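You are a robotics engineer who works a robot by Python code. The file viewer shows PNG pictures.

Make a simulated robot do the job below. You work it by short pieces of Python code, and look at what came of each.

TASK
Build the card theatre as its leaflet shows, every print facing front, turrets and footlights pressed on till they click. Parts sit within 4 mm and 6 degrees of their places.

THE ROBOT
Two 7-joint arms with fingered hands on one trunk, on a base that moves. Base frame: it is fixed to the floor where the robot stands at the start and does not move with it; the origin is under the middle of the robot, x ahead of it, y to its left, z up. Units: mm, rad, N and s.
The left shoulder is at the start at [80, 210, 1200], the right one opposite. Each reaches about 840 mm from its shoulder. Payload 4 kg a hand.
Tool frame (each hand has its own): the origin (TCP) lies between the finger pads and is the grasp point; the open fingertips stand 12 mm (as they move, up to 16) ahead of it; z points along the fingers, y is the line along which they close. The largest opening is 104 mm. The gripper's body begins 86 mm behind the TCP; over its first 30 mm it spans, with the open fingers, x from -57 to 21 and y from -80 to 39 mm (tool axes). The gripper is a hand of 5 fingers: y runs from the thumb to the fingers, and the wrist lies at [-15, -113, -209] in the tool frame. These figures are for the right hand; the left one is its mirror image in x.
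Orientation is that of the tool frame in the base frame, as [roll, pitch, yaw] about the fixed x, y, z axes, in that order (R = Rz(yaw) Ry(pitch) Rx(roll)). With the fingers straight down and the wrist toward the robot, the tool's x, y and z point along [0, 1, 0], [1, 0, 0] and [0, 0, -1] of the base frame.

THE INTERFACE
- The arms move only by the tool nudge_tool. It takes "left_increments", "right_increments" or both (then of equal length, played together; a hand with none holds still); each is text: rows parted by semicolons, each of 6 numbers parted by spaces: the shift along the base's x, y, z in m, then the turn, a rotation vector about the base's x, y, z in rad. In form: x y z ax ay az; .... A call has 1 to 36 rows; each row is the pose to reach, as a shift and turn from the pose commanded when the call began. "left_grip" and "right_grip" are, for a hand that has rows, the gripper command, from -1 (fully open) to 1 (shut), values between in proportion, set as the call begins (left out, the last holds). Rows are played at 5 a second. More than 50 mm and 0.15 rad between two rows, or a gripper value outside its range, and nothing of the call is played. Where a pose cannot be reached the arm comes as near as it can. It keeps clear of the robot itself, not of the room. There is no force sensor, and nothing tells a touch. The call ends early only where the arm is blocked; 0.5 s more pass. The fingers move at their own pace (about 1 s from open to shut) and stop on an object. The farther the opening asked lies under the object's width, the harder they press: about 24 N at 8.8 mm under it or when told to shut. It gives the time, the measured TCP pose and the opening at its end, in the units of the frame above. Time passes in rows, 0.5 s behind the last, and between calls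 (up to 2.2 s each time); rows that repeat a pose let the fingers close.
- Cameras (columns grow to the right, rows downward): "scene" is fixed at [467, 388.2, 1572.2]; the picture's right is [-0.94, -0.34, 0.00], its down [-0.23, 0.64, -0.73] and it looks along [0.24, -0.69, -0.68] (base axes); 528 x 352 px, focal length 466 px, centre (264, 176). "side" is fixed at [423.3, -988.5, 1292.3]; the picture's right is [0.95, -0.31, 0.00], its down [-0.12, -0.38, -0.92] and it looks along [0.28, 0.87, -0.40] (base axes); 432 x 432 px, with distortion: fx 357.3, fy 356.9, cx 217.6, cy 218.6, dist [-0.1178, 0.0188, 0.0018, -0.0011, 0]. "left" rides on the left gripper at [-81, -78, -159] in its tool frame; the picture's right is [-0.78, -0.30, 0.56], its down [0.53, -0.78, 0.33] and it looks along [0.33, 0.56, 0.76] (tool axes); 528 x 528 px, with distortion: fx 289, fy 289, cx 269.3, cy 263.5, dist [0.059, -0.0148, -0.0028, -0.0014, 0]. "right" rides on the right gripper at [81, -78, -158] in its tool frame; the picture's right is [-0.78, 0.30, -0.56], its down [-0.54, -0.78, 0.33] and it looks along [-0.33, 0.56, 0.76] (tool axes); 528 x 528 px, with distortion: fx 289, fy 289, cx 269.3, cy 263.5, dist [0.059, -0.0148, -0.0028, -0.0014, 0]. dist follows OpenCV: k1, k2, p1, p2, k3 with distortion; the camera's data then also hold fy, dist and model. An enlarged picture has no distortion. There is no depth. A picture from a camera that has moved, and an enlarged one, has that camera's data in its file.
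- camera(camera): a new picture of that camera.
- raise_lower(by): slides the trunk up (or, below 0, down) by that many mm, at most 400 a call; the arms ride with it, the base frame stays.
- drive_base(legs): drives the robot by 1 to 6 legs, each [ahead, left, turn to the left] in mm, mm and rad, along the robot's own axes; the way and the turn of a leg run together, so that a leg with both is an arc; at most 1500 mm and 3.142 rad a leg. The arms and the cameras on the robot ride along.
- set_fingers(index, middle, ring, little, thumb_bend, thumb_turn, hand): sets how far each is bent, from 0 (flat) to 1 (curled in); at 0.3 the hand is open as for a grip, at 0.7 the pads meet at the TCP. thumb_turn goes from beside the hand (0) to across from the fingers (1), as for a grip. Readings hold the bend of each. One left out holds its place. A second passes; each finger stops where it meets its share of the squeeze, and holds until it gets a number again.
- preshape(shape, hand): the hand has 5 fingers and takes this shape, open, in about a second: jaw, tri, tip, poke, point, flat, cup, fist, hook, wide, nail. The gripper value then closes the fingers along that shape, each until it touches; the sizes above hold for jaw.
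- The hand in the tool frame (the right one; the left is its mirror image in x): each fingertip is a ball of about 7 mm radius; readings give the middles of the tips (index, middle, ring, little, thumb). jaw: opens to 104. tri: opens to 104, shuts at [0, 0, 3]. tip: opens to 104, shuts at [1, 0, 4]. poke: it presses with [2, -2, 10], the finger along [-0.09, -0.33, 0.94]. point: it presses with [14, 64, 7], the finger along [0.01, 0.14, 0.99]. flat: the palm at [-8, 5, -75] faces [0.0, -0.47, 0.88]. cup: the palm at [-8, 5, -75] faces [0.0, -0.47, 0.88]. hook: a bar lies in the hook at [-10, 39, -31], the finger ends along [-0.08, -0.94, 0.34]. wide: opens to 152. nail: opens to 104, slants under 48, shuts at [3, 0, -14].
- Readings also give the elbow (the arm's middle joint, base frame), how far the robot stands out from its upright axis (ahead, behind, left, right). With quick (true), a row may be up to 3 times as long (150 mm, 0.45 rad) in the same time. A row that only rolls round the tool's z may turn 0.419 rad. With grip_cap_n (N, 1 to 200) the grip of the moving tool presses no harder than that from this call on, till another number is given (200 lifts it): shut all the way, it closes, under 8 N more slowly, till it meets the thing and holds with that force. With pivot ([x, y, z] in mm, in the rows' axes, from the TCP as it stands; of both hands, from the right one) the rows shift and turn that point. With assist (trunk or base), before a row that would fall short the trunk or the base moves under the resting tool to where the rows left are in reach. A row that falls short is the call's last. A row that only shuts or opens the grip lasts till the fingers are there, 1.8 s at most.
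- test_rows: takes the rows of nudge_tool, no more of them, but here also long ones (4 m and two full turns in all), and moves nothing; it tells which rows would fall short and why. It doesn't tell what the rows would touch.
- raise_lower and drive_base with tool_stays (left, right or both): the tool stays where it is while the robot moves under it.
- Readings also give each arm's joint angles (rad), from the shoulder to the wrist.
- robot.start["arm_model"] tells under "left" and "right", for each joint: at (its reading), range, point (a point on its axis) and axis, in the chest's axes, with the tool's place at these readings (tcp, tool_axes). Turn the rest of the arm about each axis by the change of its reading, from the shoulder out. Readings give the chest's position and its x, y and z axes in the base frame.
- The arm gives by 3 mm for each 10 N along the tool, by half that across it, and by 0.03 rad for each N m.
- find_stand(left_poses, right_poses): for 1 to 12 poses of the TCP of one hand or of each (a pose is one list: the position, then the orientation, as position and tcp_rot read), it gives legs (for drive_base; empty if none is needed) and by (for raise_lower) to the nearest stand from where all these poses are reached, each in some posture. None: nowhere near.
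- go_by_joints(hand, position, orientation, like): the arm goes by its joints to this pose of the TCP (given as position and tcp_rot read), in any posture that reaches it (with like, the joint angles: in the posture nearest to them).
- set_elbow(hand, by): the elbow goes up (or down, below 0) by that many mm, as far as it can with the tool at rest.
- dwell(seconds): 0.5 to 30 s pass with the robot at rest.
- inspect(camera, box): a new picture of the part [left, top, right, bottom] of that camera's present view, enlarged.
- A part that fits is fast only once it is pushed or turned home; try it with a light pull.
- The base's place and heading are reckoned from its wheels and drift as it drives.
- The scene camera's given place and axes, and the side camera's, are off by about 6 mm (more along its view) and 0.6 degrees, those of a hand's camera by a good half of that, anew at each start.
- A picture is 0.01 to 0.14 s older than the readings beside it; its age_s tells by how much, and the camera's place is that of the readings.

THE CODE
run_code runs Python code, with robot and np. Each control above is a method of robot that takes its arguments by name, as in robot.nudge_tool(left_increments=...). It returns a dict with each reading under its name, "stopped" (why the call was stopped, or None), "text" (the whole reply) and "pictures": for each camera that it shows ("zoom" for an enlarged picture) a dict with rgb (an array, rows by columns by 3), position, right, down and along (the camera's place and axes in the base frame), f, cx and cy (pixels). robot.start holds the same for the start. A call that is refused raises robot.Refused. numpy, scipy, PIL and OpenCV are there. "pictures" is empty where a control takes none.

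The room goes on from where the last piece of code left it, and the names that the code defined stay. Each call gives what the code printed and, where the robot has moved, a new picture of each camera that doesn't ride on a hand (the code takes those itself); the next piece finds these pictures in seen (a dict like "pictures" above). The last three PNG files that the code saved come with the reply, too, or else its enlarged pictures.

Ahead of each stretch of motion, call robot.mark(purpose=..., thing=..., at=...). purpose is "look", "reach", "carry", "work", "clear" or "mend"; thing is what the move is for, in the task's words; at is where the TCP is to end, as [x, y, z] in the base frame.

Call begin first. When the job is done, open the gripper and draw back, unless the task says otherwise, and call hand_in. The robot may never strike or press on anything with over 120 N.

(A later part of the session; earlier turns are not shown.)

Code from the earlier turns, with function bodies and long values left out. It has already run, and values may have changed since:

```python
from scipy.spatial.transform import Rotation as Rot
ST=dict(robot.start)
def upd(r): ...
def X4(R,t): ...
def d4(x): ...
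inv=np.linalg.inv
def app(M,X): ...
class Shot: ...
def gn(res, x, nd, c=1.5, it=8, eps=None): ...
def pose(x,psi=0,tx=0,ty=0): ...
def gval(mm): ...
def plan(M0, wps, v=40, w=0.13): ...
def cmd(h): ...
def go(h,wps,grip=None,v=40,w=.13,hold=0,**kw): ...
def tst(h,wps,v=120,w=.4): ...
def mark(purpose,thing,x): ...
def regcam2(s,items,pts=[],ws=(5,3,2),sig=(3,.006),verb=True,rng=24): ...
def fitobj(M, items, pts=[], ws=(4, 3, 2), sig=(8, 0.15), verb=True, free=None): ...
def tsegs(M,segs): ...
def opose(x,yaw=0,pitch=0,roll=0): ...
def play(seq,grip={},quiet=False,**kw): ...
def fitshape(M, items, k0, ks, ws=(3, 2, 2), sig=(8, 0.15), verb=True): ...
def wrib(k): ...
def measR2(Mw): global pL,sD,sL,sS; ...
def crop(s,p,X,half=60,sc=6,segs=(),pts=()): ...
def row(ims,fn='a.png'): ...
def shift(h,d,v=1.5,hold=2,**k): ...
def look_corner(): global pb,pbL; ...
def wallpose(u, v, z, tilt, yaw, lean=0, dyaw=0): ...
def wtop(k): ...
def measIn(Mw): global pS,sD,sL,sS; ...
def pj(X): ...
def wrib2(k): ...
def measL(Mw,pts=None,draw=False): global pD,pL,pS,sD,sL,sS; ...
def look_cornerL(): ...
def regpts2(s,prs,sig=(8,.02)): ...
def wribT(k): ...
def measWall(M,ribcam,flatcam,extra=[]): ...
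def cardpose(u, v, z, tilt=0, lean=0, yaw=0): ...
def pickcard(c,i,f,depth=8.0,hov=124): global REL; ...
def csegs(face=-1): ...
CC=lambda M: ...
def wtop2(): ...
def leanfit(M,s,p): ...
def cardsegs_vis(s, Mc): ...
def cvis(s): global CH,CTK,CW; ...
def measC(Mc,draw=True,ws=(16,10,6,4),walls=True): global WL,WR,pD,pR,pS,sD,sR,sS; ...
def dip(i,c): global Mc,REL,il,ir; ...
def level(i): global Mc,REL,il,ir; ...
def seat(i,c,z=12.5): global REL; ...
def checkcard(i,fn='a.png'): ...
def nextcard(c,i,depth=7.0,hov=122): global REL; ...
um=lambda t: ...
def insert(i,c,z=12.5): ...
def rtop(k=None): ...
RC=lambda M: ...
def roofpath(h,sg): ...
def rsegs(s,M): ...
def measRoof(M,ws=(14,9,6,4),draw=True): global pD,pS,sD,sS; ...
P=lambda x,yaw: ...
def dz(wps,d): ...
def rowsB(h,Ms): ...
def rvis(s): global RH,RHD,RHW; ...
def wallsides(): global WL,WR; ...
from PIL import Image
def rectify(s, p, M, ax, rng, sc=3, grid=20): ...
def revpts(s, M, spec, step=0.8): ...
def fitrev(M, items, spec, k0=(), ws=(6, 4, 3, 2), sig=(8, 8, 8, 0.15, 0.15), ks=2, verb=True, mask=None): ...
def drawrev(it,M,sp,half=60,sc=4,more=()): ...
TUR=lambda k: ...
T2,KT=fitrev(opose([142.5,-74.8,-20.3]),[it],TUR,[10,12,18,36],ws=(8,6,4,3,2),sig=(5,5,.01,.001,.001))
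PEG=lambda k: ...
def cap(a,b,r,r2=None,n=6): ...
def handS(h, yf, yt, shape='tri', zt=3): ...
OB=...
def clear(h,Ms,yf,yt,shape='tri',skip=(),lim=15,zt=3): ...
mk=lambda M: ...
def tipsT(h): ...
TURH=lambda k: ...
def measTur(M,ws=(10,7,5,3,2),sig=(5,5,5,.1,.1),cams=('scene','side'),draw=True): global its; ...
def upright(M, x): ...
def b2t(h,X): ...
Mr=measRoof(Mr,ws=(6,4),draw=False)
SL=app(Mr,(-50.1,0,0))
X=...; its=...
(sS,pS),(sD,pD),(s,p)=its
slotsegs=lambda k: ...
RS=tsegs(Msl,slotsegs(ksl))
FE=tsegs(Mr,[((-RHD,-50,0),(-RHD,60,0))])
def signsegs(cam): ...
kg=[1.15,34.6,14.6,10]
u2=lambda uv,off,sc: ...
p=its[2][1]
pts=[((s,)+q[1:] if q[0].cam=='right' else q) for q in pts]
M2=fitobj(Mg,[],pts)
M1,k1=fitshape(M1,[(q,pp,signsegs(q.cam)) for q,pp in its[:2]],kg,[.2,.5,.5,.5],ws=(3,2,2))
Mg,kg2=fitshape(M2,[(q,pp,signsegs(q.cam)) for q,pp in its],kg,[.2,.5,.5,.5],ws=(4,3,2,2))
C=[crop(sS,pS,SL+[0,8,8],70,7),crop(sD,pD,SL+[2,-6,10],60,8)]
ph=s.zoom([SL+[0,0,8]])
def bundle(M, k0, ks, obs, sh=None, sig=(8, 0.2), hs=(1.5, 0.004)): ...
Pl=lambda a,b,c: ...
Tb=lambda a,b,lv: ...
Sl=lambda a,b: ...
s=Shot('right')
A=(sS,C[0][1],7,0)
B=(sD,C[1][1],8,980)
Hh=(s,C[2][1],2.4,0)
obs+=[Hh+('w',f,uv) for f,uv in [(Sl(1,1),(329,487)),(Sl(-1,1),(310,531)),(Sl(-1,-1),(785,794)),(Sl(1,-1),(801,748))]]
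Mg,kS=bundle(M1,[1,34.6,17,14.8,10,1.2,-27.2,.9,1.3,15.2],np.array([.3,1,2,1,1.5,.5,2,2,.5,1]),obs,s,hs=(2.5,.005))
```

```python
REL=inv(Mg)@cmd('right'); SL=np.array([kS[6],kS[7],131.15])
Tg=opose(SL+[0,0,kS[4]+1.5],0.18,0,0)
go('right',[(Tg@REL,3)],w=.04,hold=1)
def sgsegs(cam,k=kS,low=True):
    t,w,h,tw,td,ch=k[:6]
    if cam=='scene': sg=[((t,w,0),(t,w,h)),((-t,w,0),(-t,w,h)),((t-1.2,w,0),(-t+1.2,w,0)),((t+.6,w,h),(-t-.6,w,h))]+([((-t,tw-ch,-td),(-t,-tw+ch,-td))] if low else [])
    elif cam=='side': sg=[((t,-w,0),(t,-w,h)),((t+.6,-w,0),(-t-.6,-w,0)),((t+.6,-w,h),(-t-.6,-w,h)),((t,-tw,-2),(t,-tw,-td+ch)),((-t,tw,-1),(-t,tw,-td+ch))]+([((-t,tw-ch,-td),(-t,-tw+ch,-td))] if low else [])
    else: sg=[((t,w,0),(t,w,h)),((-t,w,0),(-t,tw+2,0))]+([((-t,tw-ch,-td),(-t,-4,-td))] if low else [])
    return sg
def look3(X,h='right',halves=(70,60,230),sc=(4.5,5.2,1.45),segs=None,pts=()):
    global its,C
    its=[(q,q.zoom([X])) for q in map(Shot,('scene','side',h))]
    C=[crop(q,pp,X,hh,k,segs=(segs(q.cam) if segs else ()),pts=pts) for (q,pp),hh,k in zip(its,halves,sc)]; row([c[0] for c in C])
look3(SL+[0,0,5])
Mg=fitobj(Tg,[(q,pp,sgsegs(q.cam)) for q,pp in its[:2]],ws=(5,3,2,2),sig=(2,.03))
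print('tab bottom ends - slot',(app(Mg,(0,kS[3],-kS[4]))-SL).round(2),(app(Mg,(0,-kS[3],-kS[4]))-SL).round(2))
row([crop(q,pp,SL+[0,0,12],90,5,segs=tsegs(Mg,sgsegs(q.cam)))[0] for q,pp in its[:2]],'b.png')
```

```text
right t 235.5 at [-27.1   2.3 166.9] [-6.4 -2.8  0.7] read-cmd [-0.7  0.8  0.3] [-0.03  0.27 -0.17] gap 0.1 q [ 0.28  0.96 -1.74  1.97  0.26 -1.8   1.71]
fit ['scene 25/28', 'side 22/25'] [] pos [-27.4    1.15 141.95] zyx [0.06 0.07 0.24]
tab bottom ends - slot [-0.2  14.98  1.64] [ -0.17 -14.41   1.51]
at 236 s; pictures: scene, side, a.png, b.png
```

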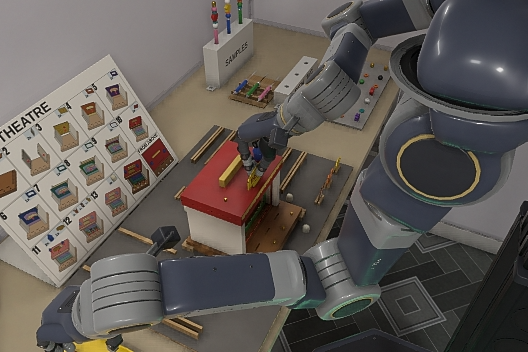

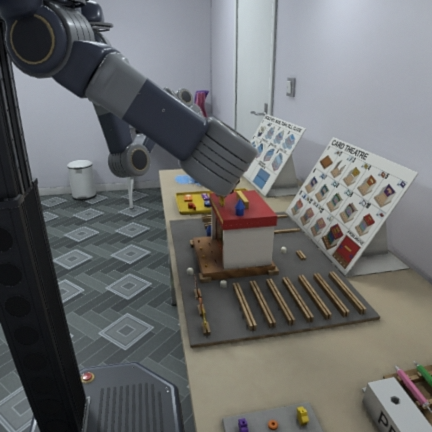

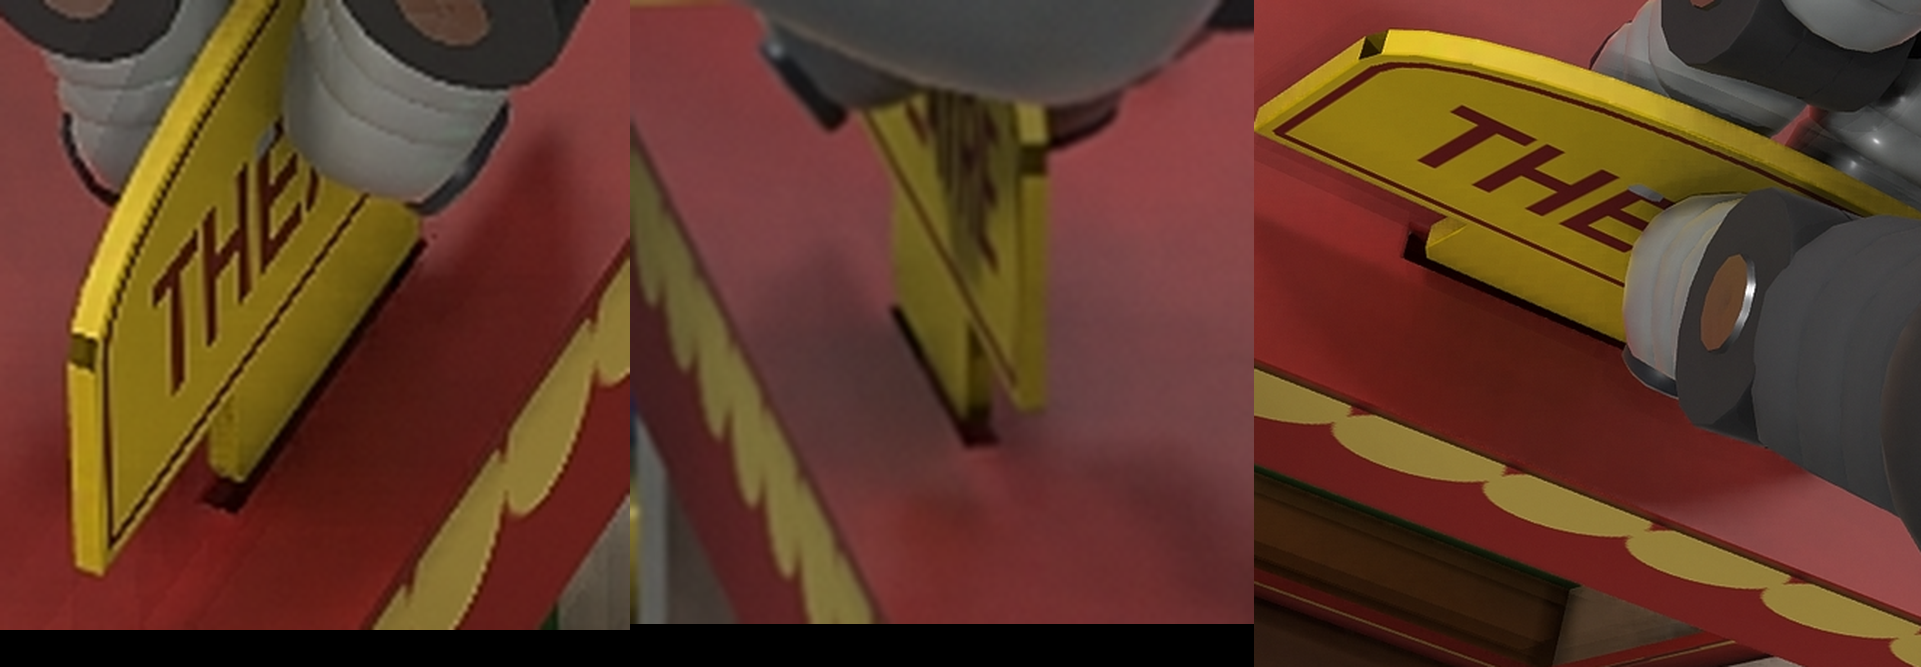

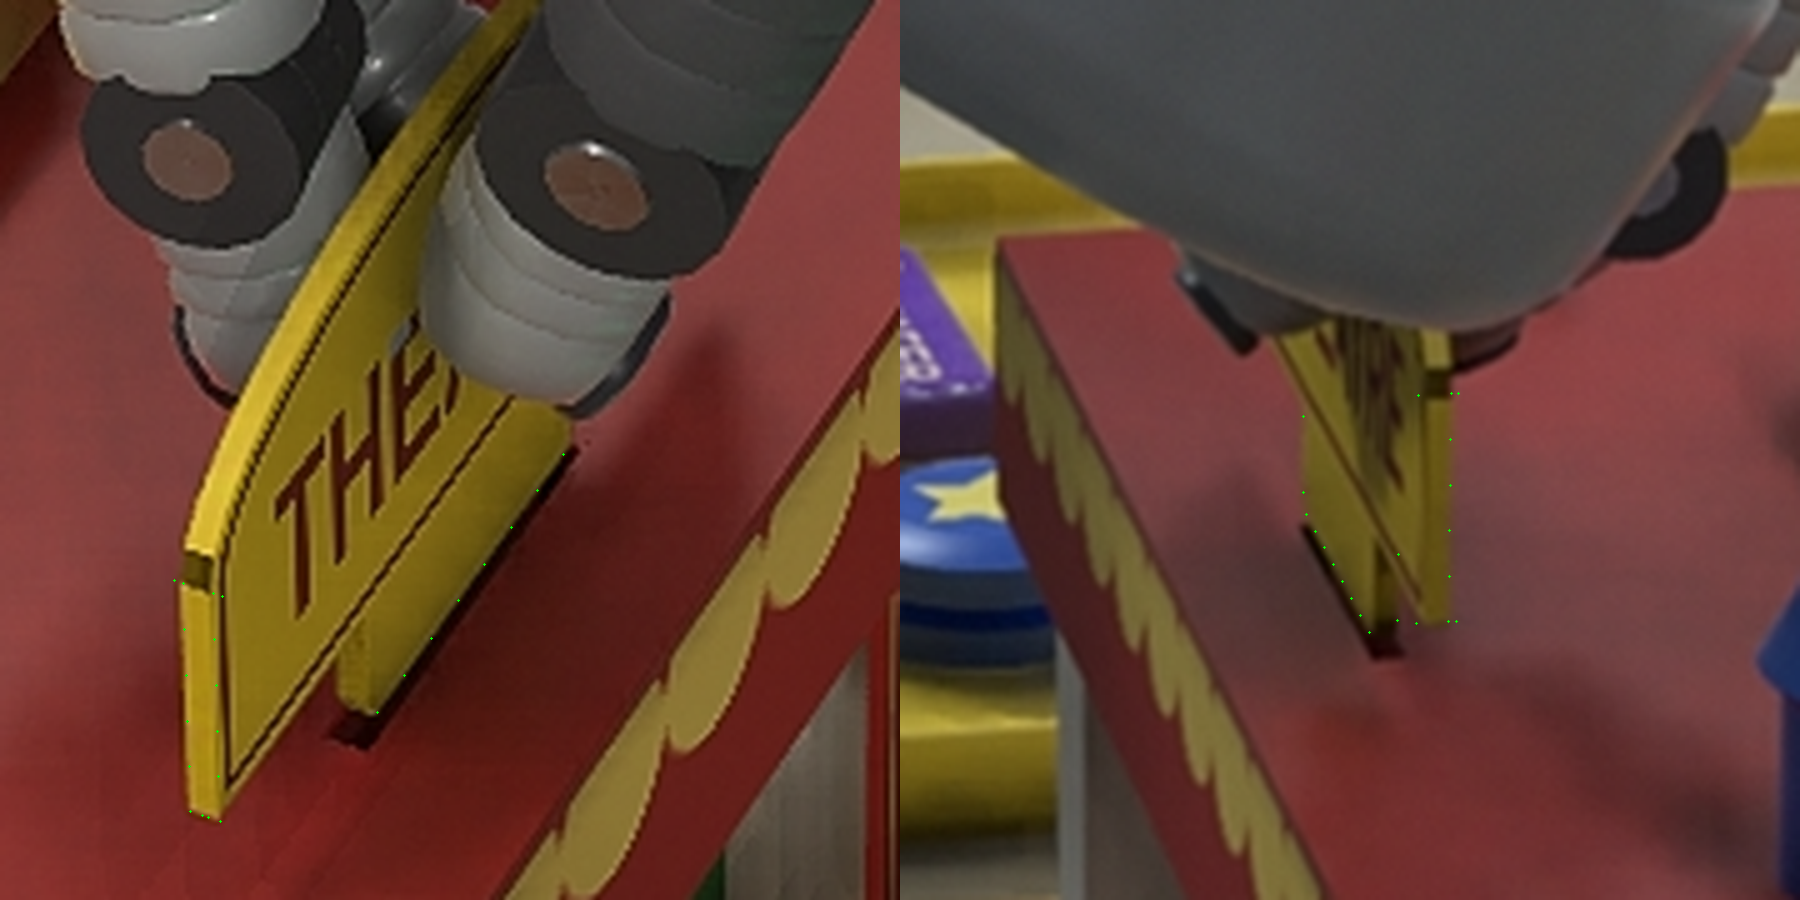

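```python
shift('right',[0.15,-0.2,-3.5],v=1.8,hold=1)
look3(SL+[0,0,5])
Mg=fitobj(Mg@opose([0,0,-3.3]),[(q,pp,sgsegs(q.cam,low=False)) for q,pp in its[:2]],ws=(6,4,3,2),sig=(2,.03))
```

```text
right t 236.4 at [-27.8   1.4 163. ] [-6.4 -2.9  0.8] read-cmd [-1.5  0.1 -0. ] [ 0.07  0.14 -0.11] gap 0.1 q [ 0.28  0.96 -1.75  1.97  0.25 -1.8   1.72]
fit ['scene 14/18', 'side 14/15'] [] pos [-27.83   0.76 138.73] zyx [ 0.15 -0.36  0.16]
at 236 s; pictures: scene, side, a.png
```

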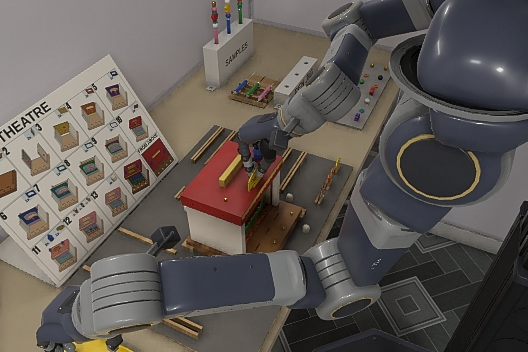

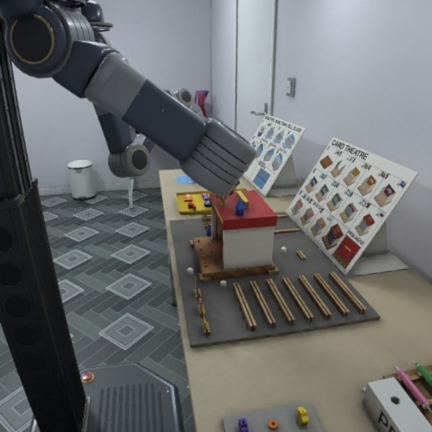

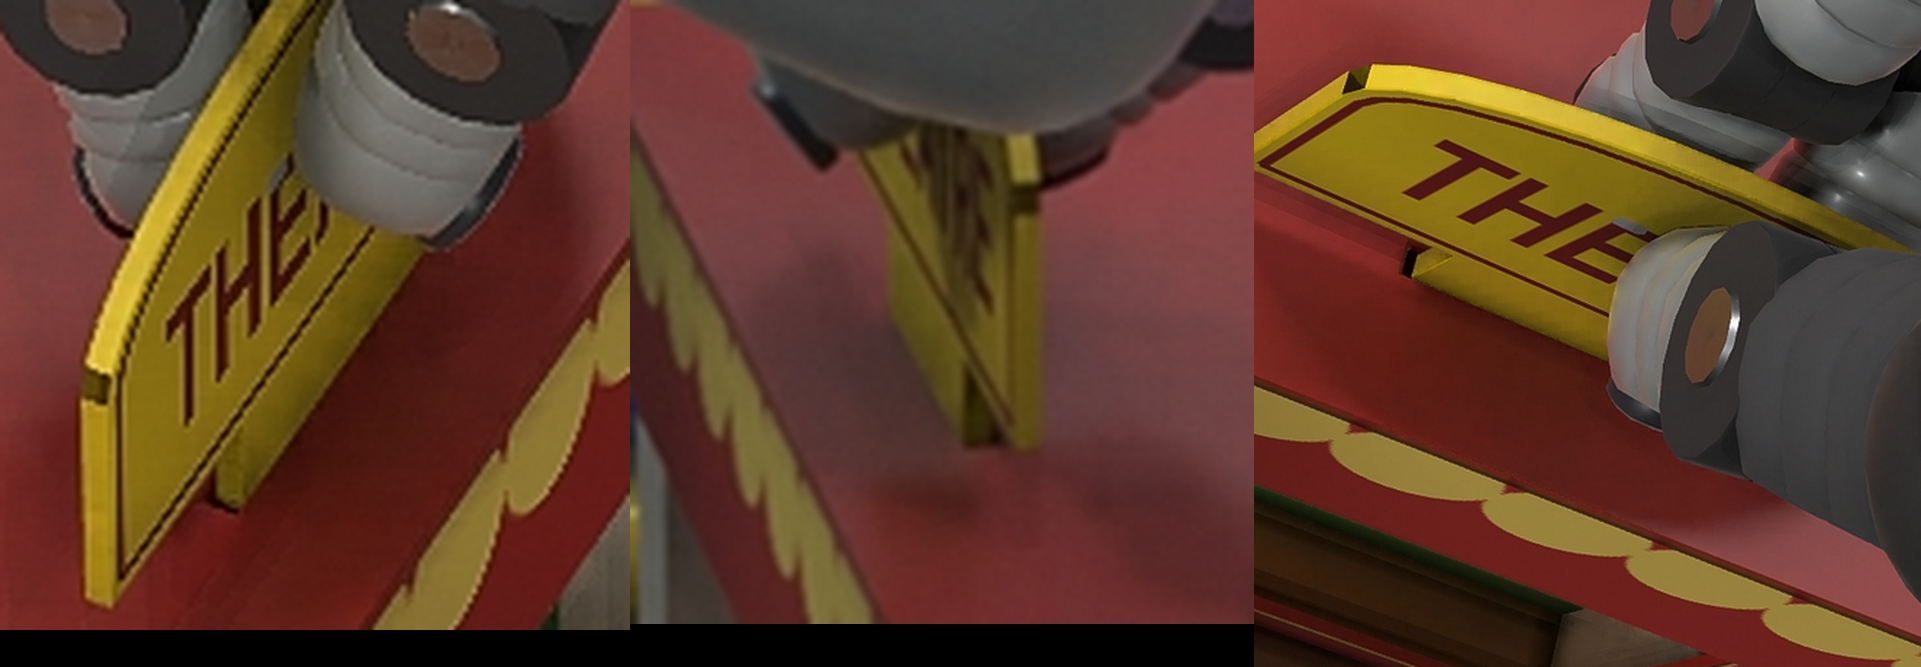

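```python
shift('right',[0.6,0,-7.4],v=2.6,hold=1)
look3(SL+[0,0,5])
Mg=fitobj(Mg@opose([0.5,0,-7.3]),[(q,pp,sgsegs(q.cam,low=False)[:3]) for q,pp in its[:2]],ws=(6,4,3,2),sig=(2,.03))
sS=Shot('scene'); sD=Shot('side'); X=np.array([-112,-205,5.]); pS=sS.zoom([X]); pD=sD.zoom([X])
ims=[rectify(q,pp,opose([-112,0,0]),(1,2),(-120,-290,45,-30),9,10) for q,pp in ((sS,pS),(sD,pD))]
o=Image.new('RGB',(ims[0].width,2*ims[0].height)); o.paste(ims[0],(0,0)); o.paste(ims[1],(0,ims[0].height)); o.save('b.png')
```

```text
right t 237.5 at [-26.6   2.4 155.7] [-6.4 -2.9  0.8] read-cmd [-0.8  1.2  0. ] [ 0.07  0.14 -0.17] gap 0.1 q [ 0.29  0.95 -1.76  1.95  0.23 -1.78  1.72]
fit ['scene 16/16', 'side 11/11'] [] pos [-27.17   0.55 131.55] zyx [ 0.19 -0.38  0.64]
at 238 s; pictures: scene, side, a.png, b.png
```

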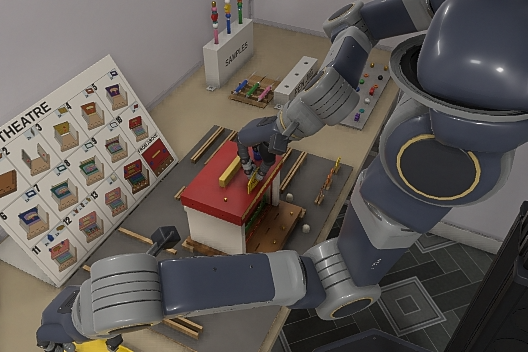

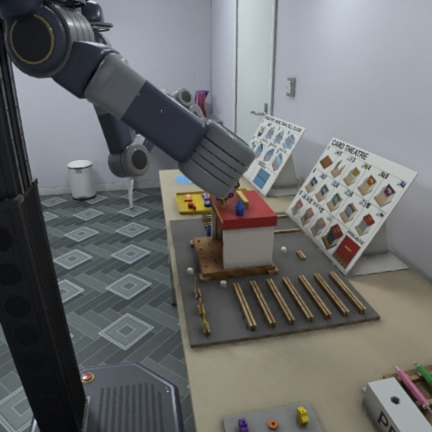

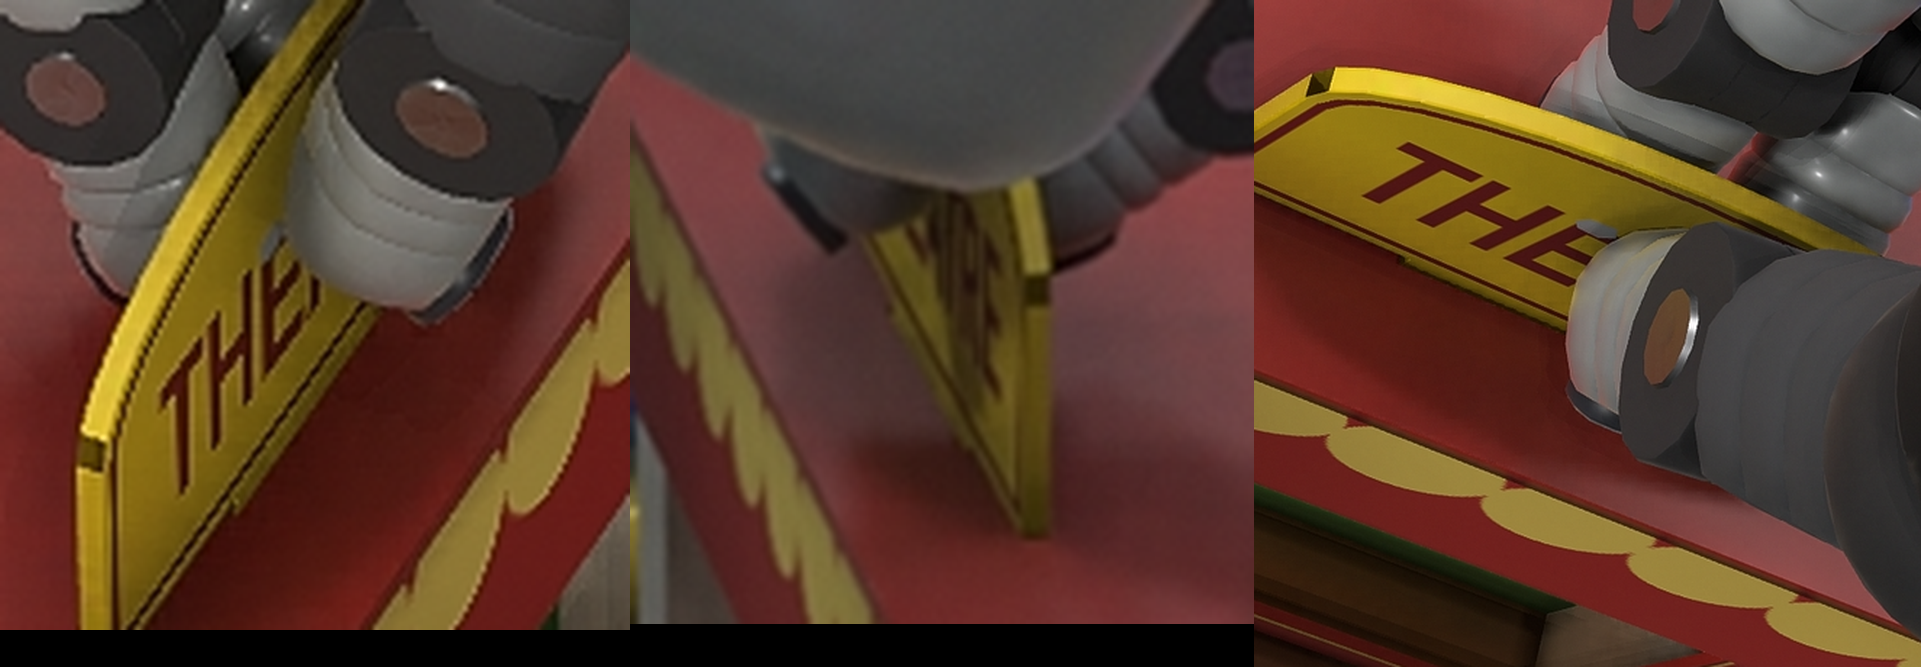

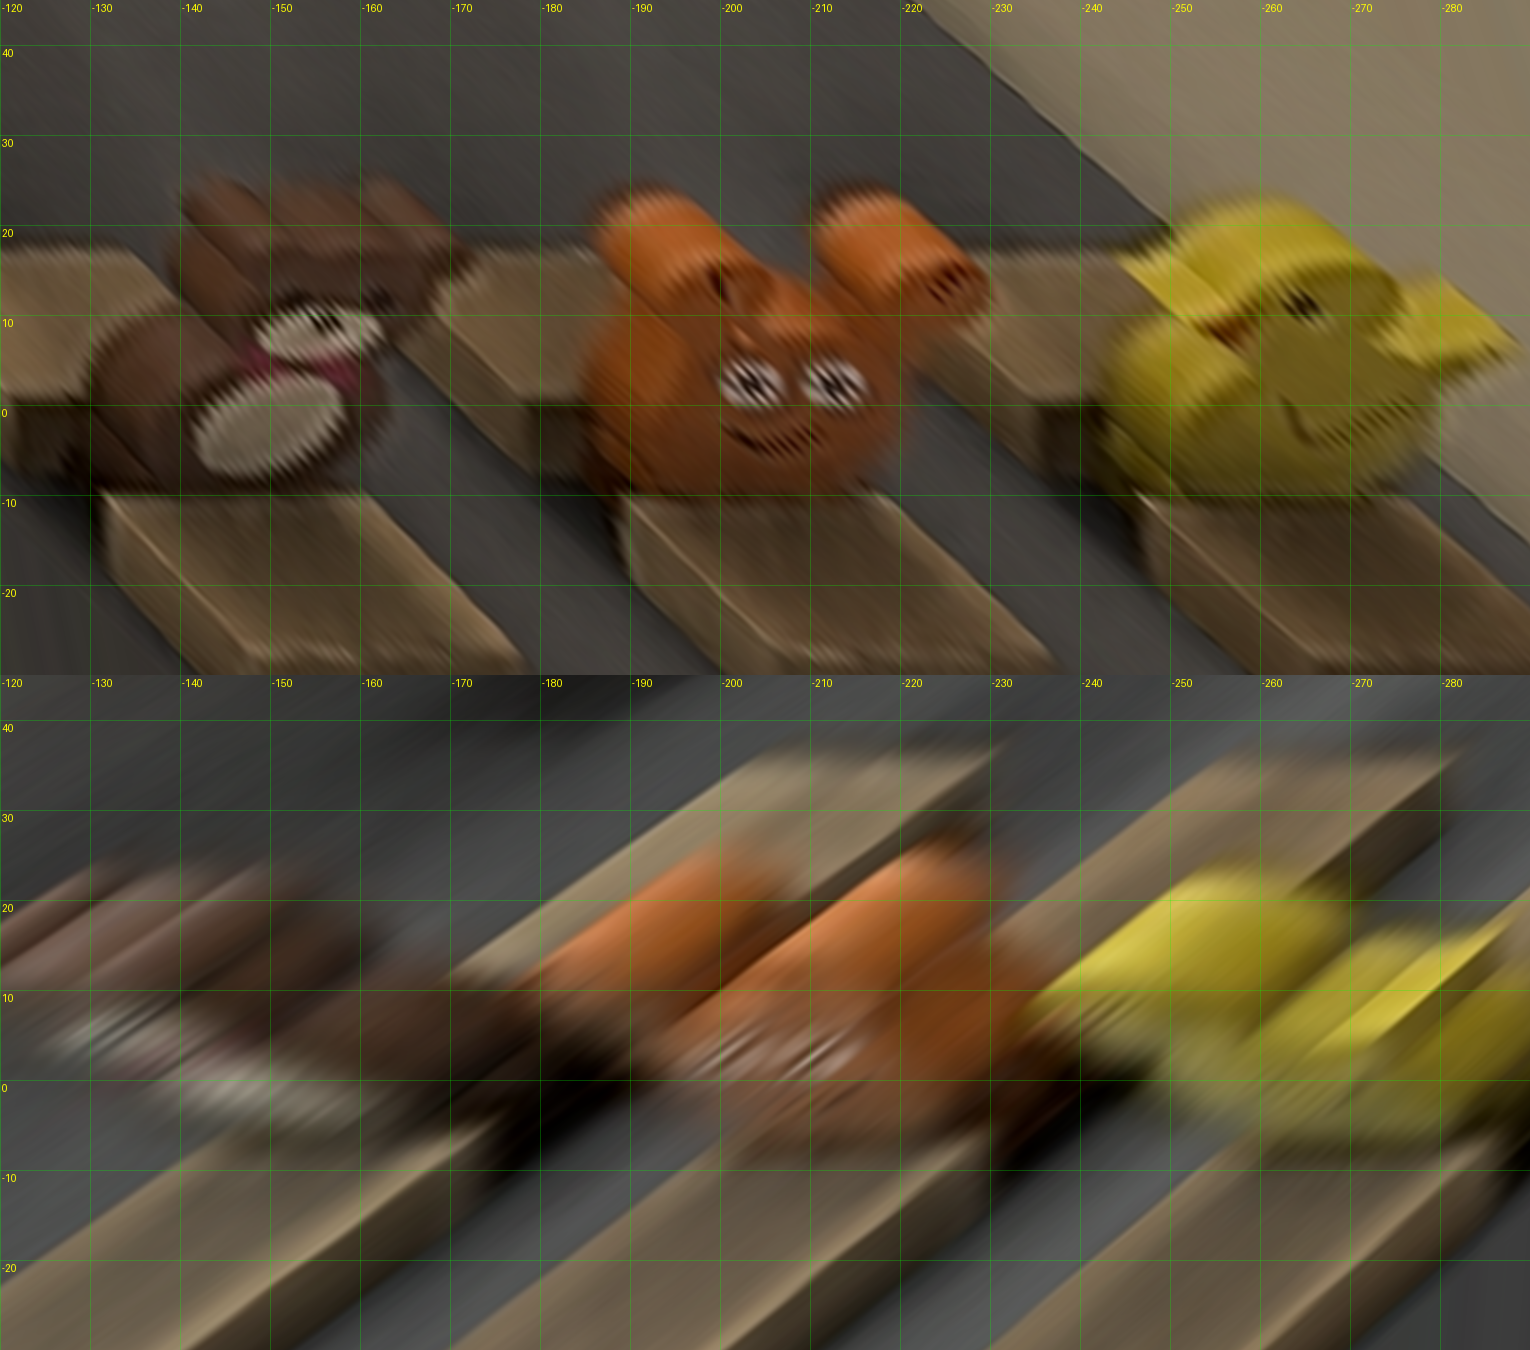

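```python
OB['sign']=((-28.5,-34,131),(-26,35.5,160)); OB['signst']=((176,-50,-20),(190,-10,-12))
sD=Shot('side'); it=(sD,sD.zoom([(-33.6,139.3,0)]))
T1,_=fitrev(opose([-33.6,139.3,-21.3]),[it],lambda k:[('l',KT[0],6,KT[0],KT[2]-3,10),('l',KT[1],KT[2],.5,KT[3],16),('r',KT[1]*.3,KT[2]+.7*20.4,.5,KT[3],6),('f',KT[1],KT[2],(-85,10),12)],ws=(8,6,4,3,2),sig=(5,5,.01,.001,.001))
drawrev(it,T1,TUR(KT),70,4).save('a.png')
c=cmd('right'); a=c.copy(); a[2,3]=185
CR=np.array([-111.5,-206,3.])
WR_=[pose([-70,-50,185],0,-10),pose([-112,-150,130],0,-20),pose(CR+[-10,0,50],0,-25)]
clear('right',plan(a,WR_,42,.14),22,-23,lim=25)
tst('right',[a]+WR_+[pose(CR+[-8,0,0],0,-25),pose(CR+[-8,-52,0],0,-25),pose(CR+[-8,-52,50],0,-25),pose([-100,-100,60],0,-25),pose([-100,-46,35],0,-25),pose([-58,-46,14],0,-25),pose([-58,46,14],0,-25)],60,.2)
GL=np.array([-33.6,139.3,-6.8])
WL_=[pose([-20,220,120],0,-2.4),pose(GL+[0,0,80],0,-2.4),pose(GL+[0,0,48],0,-2.4)]
WL2=[pose(GL,0,-2.4),pose(GL+[0,0,120],0,-2.4),pose([-20,125,175],0,-2.4),pose([2.5,68.6,180],0,-2.4),pose([2.5,68.6,145],0,-2.4)]
clear('left',plan(cmd('left'),WL_+WL2,42,.14),23,-24,lim=25); tst('left',WL_+WL2,50,.14)
```

```text
rev ['side 42/44'] pos [-33.87 138.43 -21.3 ] axis deg [-0. -0.] k [] sd [0.09 0.25 0.01]
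8 rows; near: {('fingers', 'sign'): (17.4, 0), ('fingers', 'figst'): (21.5, 7), ('thumb', 'figst'): (20.9, 7)}
15 every row is in reach
16 rows; near: {('fingers', 'roof'): (4.0, 15), ('palm', 'roof'): (23.3, 7), ('fingers', 'mat'): (13.9, 8), ('thumb', 'mat'): (12.5, 8), ('fingers', 'handle'): (10.8, 15), ('thumb', 'roof'): (2.5, 15), ('fingers', 'house'): (25.0, 15), ('thumb', 'house'): (23.5, 15), ('thumb', 'sign'): (23.1, 15)}
14 every row is in reach
at 238 s; pictures: scene, side, a.png
```

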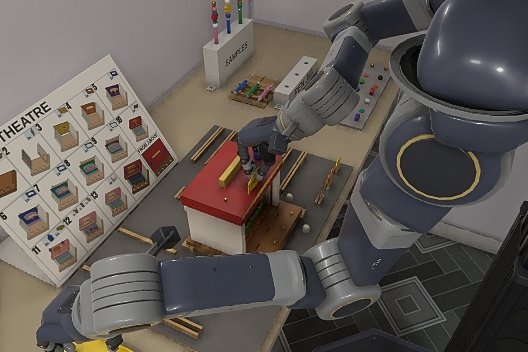

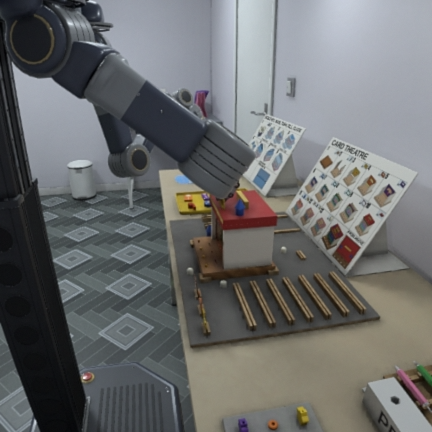

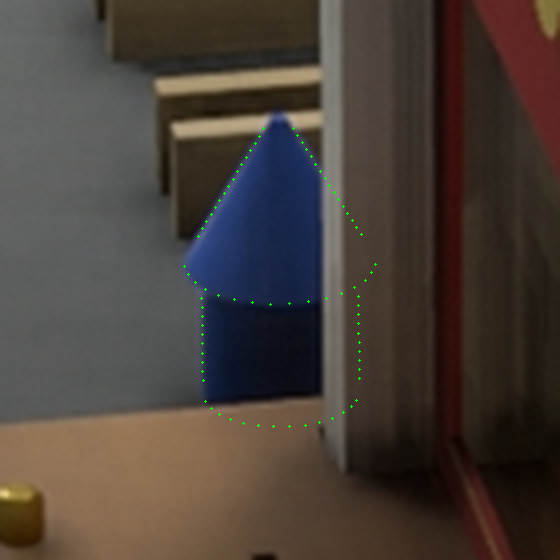

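```python
mark('clear','sign',a[:3,3])
play({'right':[c,c]+plan(c,[a],18)},{'right':gval(28)},quiet=True)
GL=np.array([-33.9-1.9,138.6,-6.8]); mark('reach','turret',GL)
upd(robot.preshape(shape='tri',hand='left'))
FL=lambda M:X4(M[:3,:3],M[:3,3]-[0,2,-1.5])
WL_=[pose([-20,220,120],0,-2.4),pose(GL+[0,0,80],0,-2.4),FL(pose(GL+[0,0,46],0,-2.4))]
ML=plan(cmd('left'),WL_,40,.14); MR=plan(cmd('right'),WR_[:2]+[pose(CR+[-16,0,56],0,-25)],36,.14); print(len(ML),len(MR))
n=max(len(ML),len(MR)); 
play({'left':ML+[ML[-1]]*(n+1-len(ML)),'right':MR},{'left':gval(34)})
Mr=measRoof(Mr,ws=(6,4),draw=False)
s=Shot('left'); tp=list(tipsT('left')[[0,1,4]]); p=s.zoom(np.vstack([GL+[0,0,-15],GL+[0,0,30]]+tp),m=25); it=(s,p)
Th,_=fitrev(T1,[it],lambda k:TUR(KT),ws=(16,12,8,5,3,2),sig=(4,4,4,.001,.001))
sD=Shot('side'); pD=sD.zoom([GL+[0,0,20]])
row([s.draw(p,[],None,1.3,tp),drawrev(it,Th,TUR(KT),120,2.5),sD.draw(pD,[],None,1.5,tp)],'a.png')
```

```text
9 9
left t 245.4 at [-35.3 137.7  39.8] [ 0.3 -2.5 -0.2] read-cmd [ 0.5  1.1 -0.9] [-0.22 -0.14  0.25] gap 34.1 q [-0.5  -0.35  0.12  1.91 -0.26 -0.93  0.49]
right t 245.4 at [-128.3 -204.3   59. ] [  0.1 -24.9   0.1] read-cmd [-0.8  1.7  0. ] [0.06 0.06 0.14] gap 26.2 q [ 0.02 -0.96  0.06  1.97 -0.8   0.1   0.81]
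fit ['scene 335/360', 'side 336/367'] [] pos [ 22.32   1.04 131.11] zyx [0.26 0.19 0.02]
rev ['left 58/70'] pos [-33.55 139.26 -19.31] axis deg [-0.  0.] k [] sd [0.12 0.12 0.28]
at 245 s; pictures: scene, side, a.png
```

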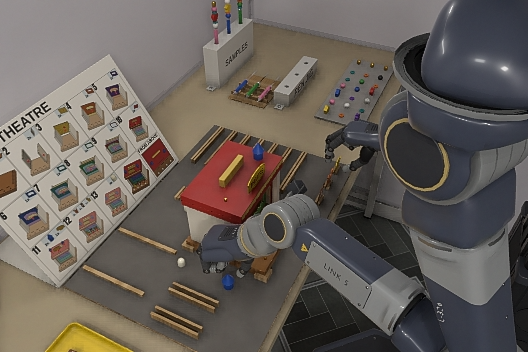

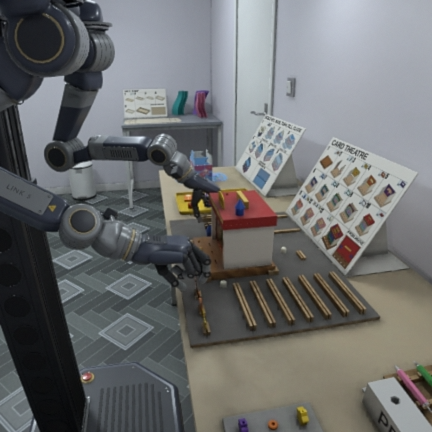

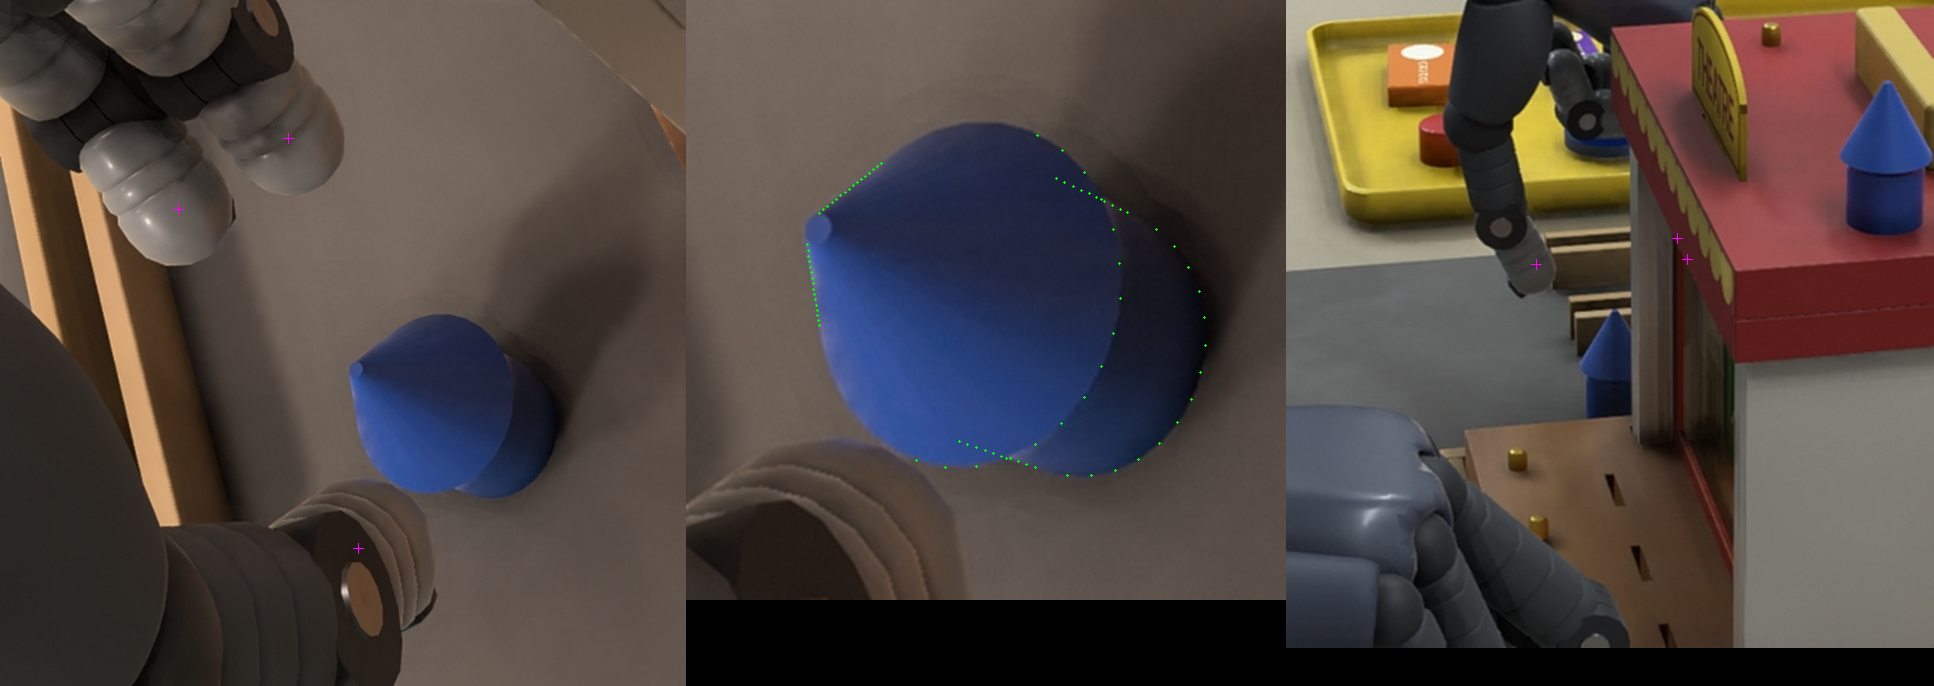

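```python
sS=Shot('scene'); pS=sS.zoom([GL+[0,0,20]])
T1,_=fitrev(T1,[(sS,pS),(sD,sD.zoom([GL]),lambda k:[('l',KT[0],6,KT[0],KT[2]-3,10),('l',KT[1],KT[2],.5,KT[3],16),('f',KT[1],KT[2],(-85,10),12)])],lambda k:TUR(KT),ws=(8,6,4,3,2),sig=(5,5,5,.001,.001))
row([crop(sS,pS,GL+[0,0,28],130,3.5,pts=tp)[0],crop(sD,pD,GL+[0,0,28],100,4.5,pts=tp)[0]])
```

```text
rev ['scene 57/75', 'side 29/38'] pos [-33.81 139.34 -21.21] axis deg [-0. -0.] k [] sd [0.05 0.07 0.1 ]
at 245 s; pictures: a.png
```

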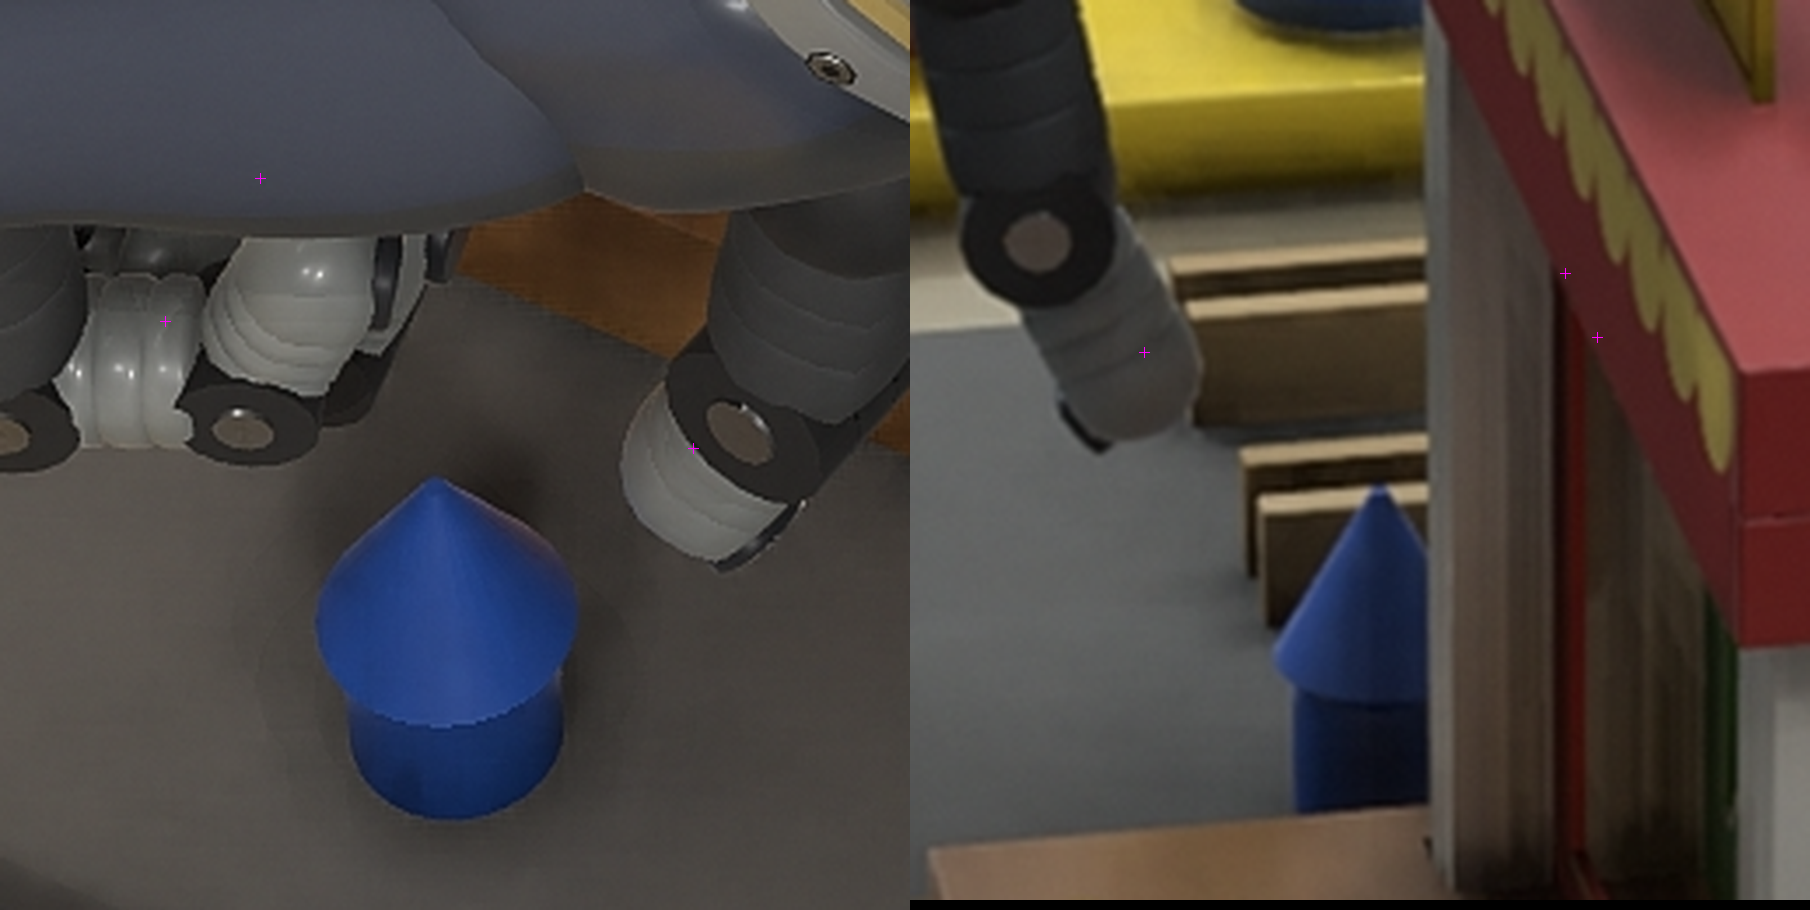

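```python
Gt=pose([-34.4,138.2,-4.5],0,-2.4)
go('left',[(Gt,16)],hold=0)
r=go('left',[Gt],grip=1,hold=1,grip_cap_n=16)
print(np.array(ST['left_fingertips']),ST['left_bend'])
s=Shot('left'); tp=list(tipsT('left')[[0,1,4]]); p=s.zoom(np.vstack([GL+[0,0,-15],GL+[0,0,30]]+tp),m=25)
sD=Shot('side'); pD=sD.zoom([GL+[0,0,5]])
row([s.draw(p,[],None,1.7,tp),sD.draw(pD,[],None,2,tp)],'a.png')
```

```text
left t 246.5 at [-34.4 140.   -6.3] [ 0.3 -2.5 -0.3] read-cmd [ 0.   1.8 -1.8] [-0.28 -0.14  0.25] gap 34.1 q [-0.48 -0.34  0.11  1.76 -0.29 -0.79  0.53]
left t 248.0 at [-34.3 140.   -6.1] [ 0.3 -2.5 -0.3] read-cmd [ 0.1  1.8 -1.6] [-0.28 -0.14  0.25] gap 12.8 q [-0.48 -0.34  0.11  1.76 -0.29 -0.79  0.53]
[[ -9.4  12.2   4.3]
 [  9.5  14.3   4.1]
 [ 25.6  -7.  -58.7]
 [ 36.7  -8.7 -65.3]
 [  0.  -15.1   3.3]] [0.65, 0.65, 0.97, 0.98, 0.64, 1.0]
at 248 s; pictures: scene, side, a.png
```

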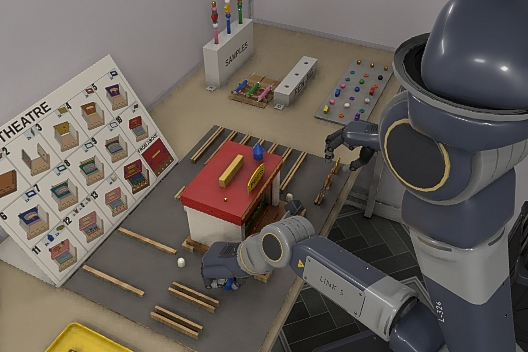

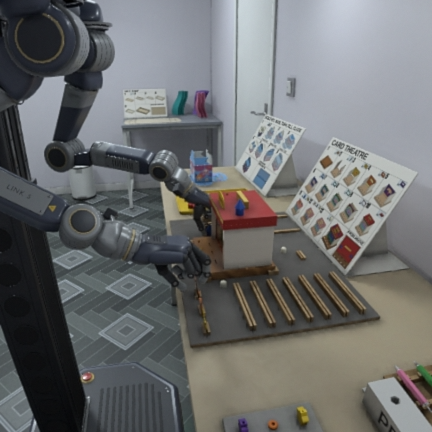

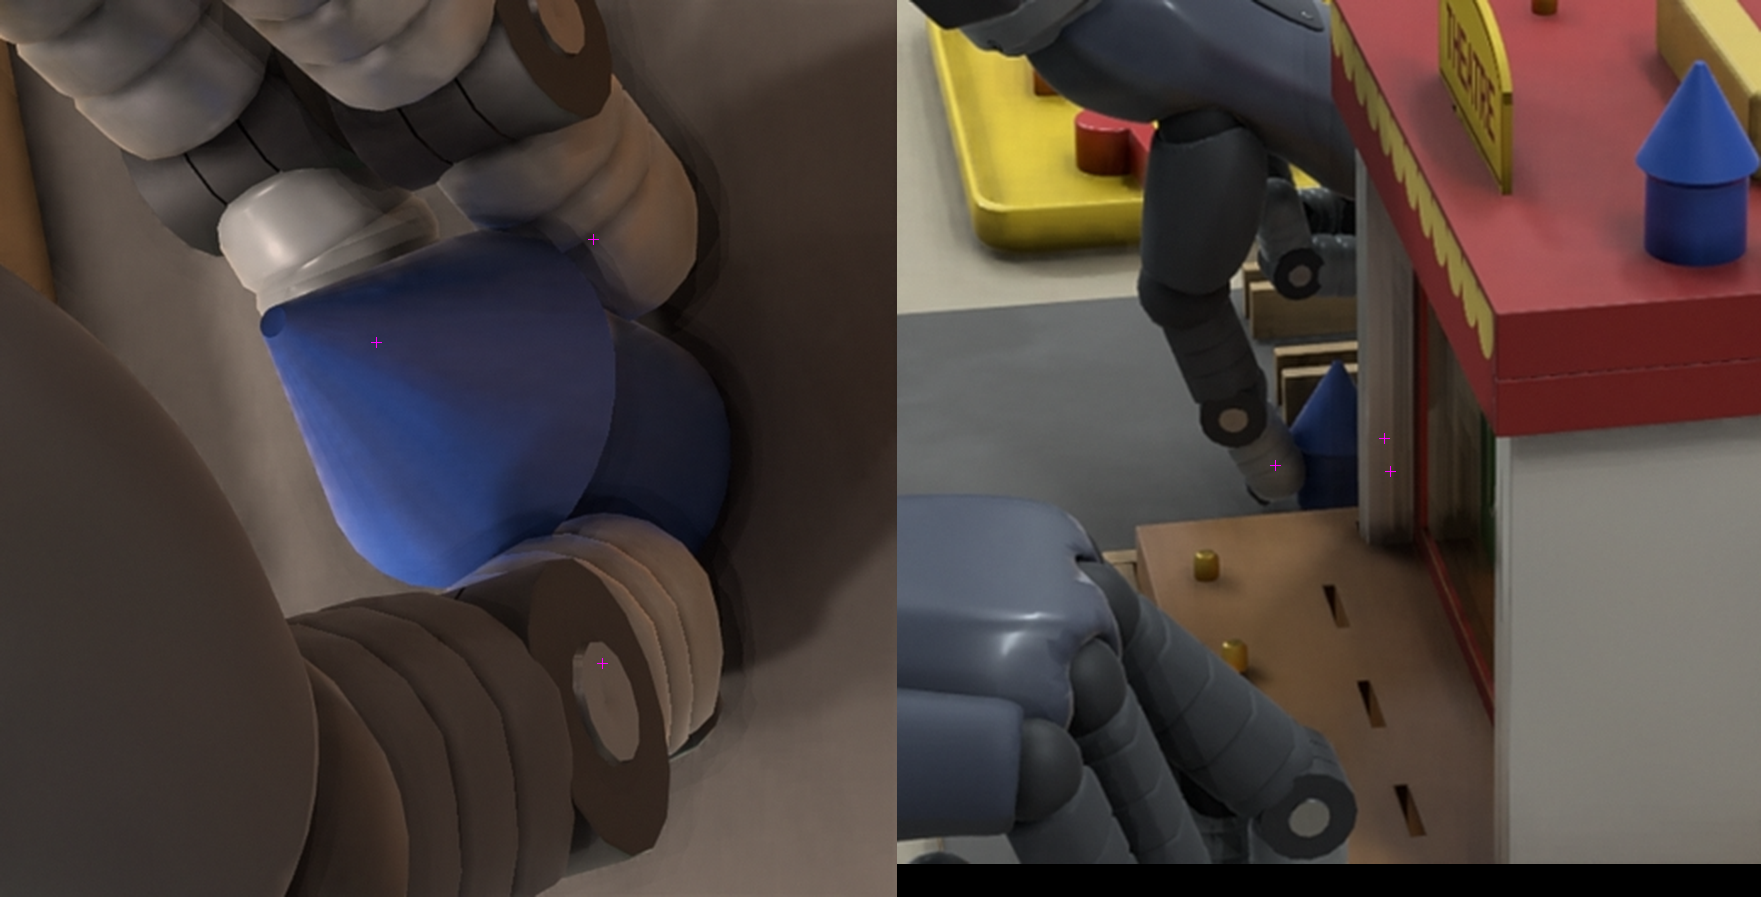

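```python
sS=Shot('scene'); PGL=app(Mr,(-19.6,67.6,0))
Mp,k=fitrev(opose(PGL),[(q,q.zoom([PGL])) for q in (sS,sD)],lambda k:[('s',k[0],0,k[0],4,8),('f',k[0],0,70,8)],[2.8],ws=(4,3,2),sig=(3,3,.3,.001,.001),ks=.2); PGL=Mp[:3,3].copy()
off=np.array([-.6,-1.1,16.7])
W=[(pose([-34.4,138.2,25],0,-2.4),20),pose([-32,136,130],0,-2.4),pose([-22,118,172],0,-2.4),pose(PGL+off+[-3,10,32],0,-2.4),(pose(PGL+off+[0,0,22],0,-2.4),20),(pose(PGL+off+[0,0,12],0,-2.4),12)]
Ms=plan(cmd('left'),W,42,.14); clear('left',Ms[1:],13,-17,lim=20)
if tst('left',W,42,.14):
    mark('carry','turret',PGL+[0,0,14.5]); go('left',W,v=42,w=.14,hold=1)
    look3(PGL+[0,0,20],'left',(120,110,260),(2.6,2.9,1.3))
    print(np.array(ST['left_fingertips']),ST['left_bend'])
```

```text
rev ['scene 24/24', 'side 24/24'] pos [  2.22  68.69 131.34] axis deg [-0. -0.] k [2.88] sd [0.06 0.09 0.11]
8 rows; near: {('fingers', 'handle'): (12.6, 7), ('fingers', 'roof'): (18.6, 7), ('thumb', 'roof'): (17.8, 7)}
9 every row is in reach
left t 250.4 at [  2.2  68.4 160. ] [ 0.3 -2.5 -0.3] read-cmd [ 0.6  0.8 -0.1] [-0.28 -0.14  0.25] gap 12.4 q [-0.6   0.04  0.04  2.05 -0.34 -1.48  0.48]
[[ -9.2  11.    4.1]
 [  8.8  13.4   2.8]
 [ 24.6  -5.  -64.9]
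 [ 37.2  -5.7 -71.1]
 [  0.  -15.1   3.3]] [0.66, 0.66, 1.0, 1.0, 0.64, 1.0]
at 250 s; pictures: scene, side, a.png
```

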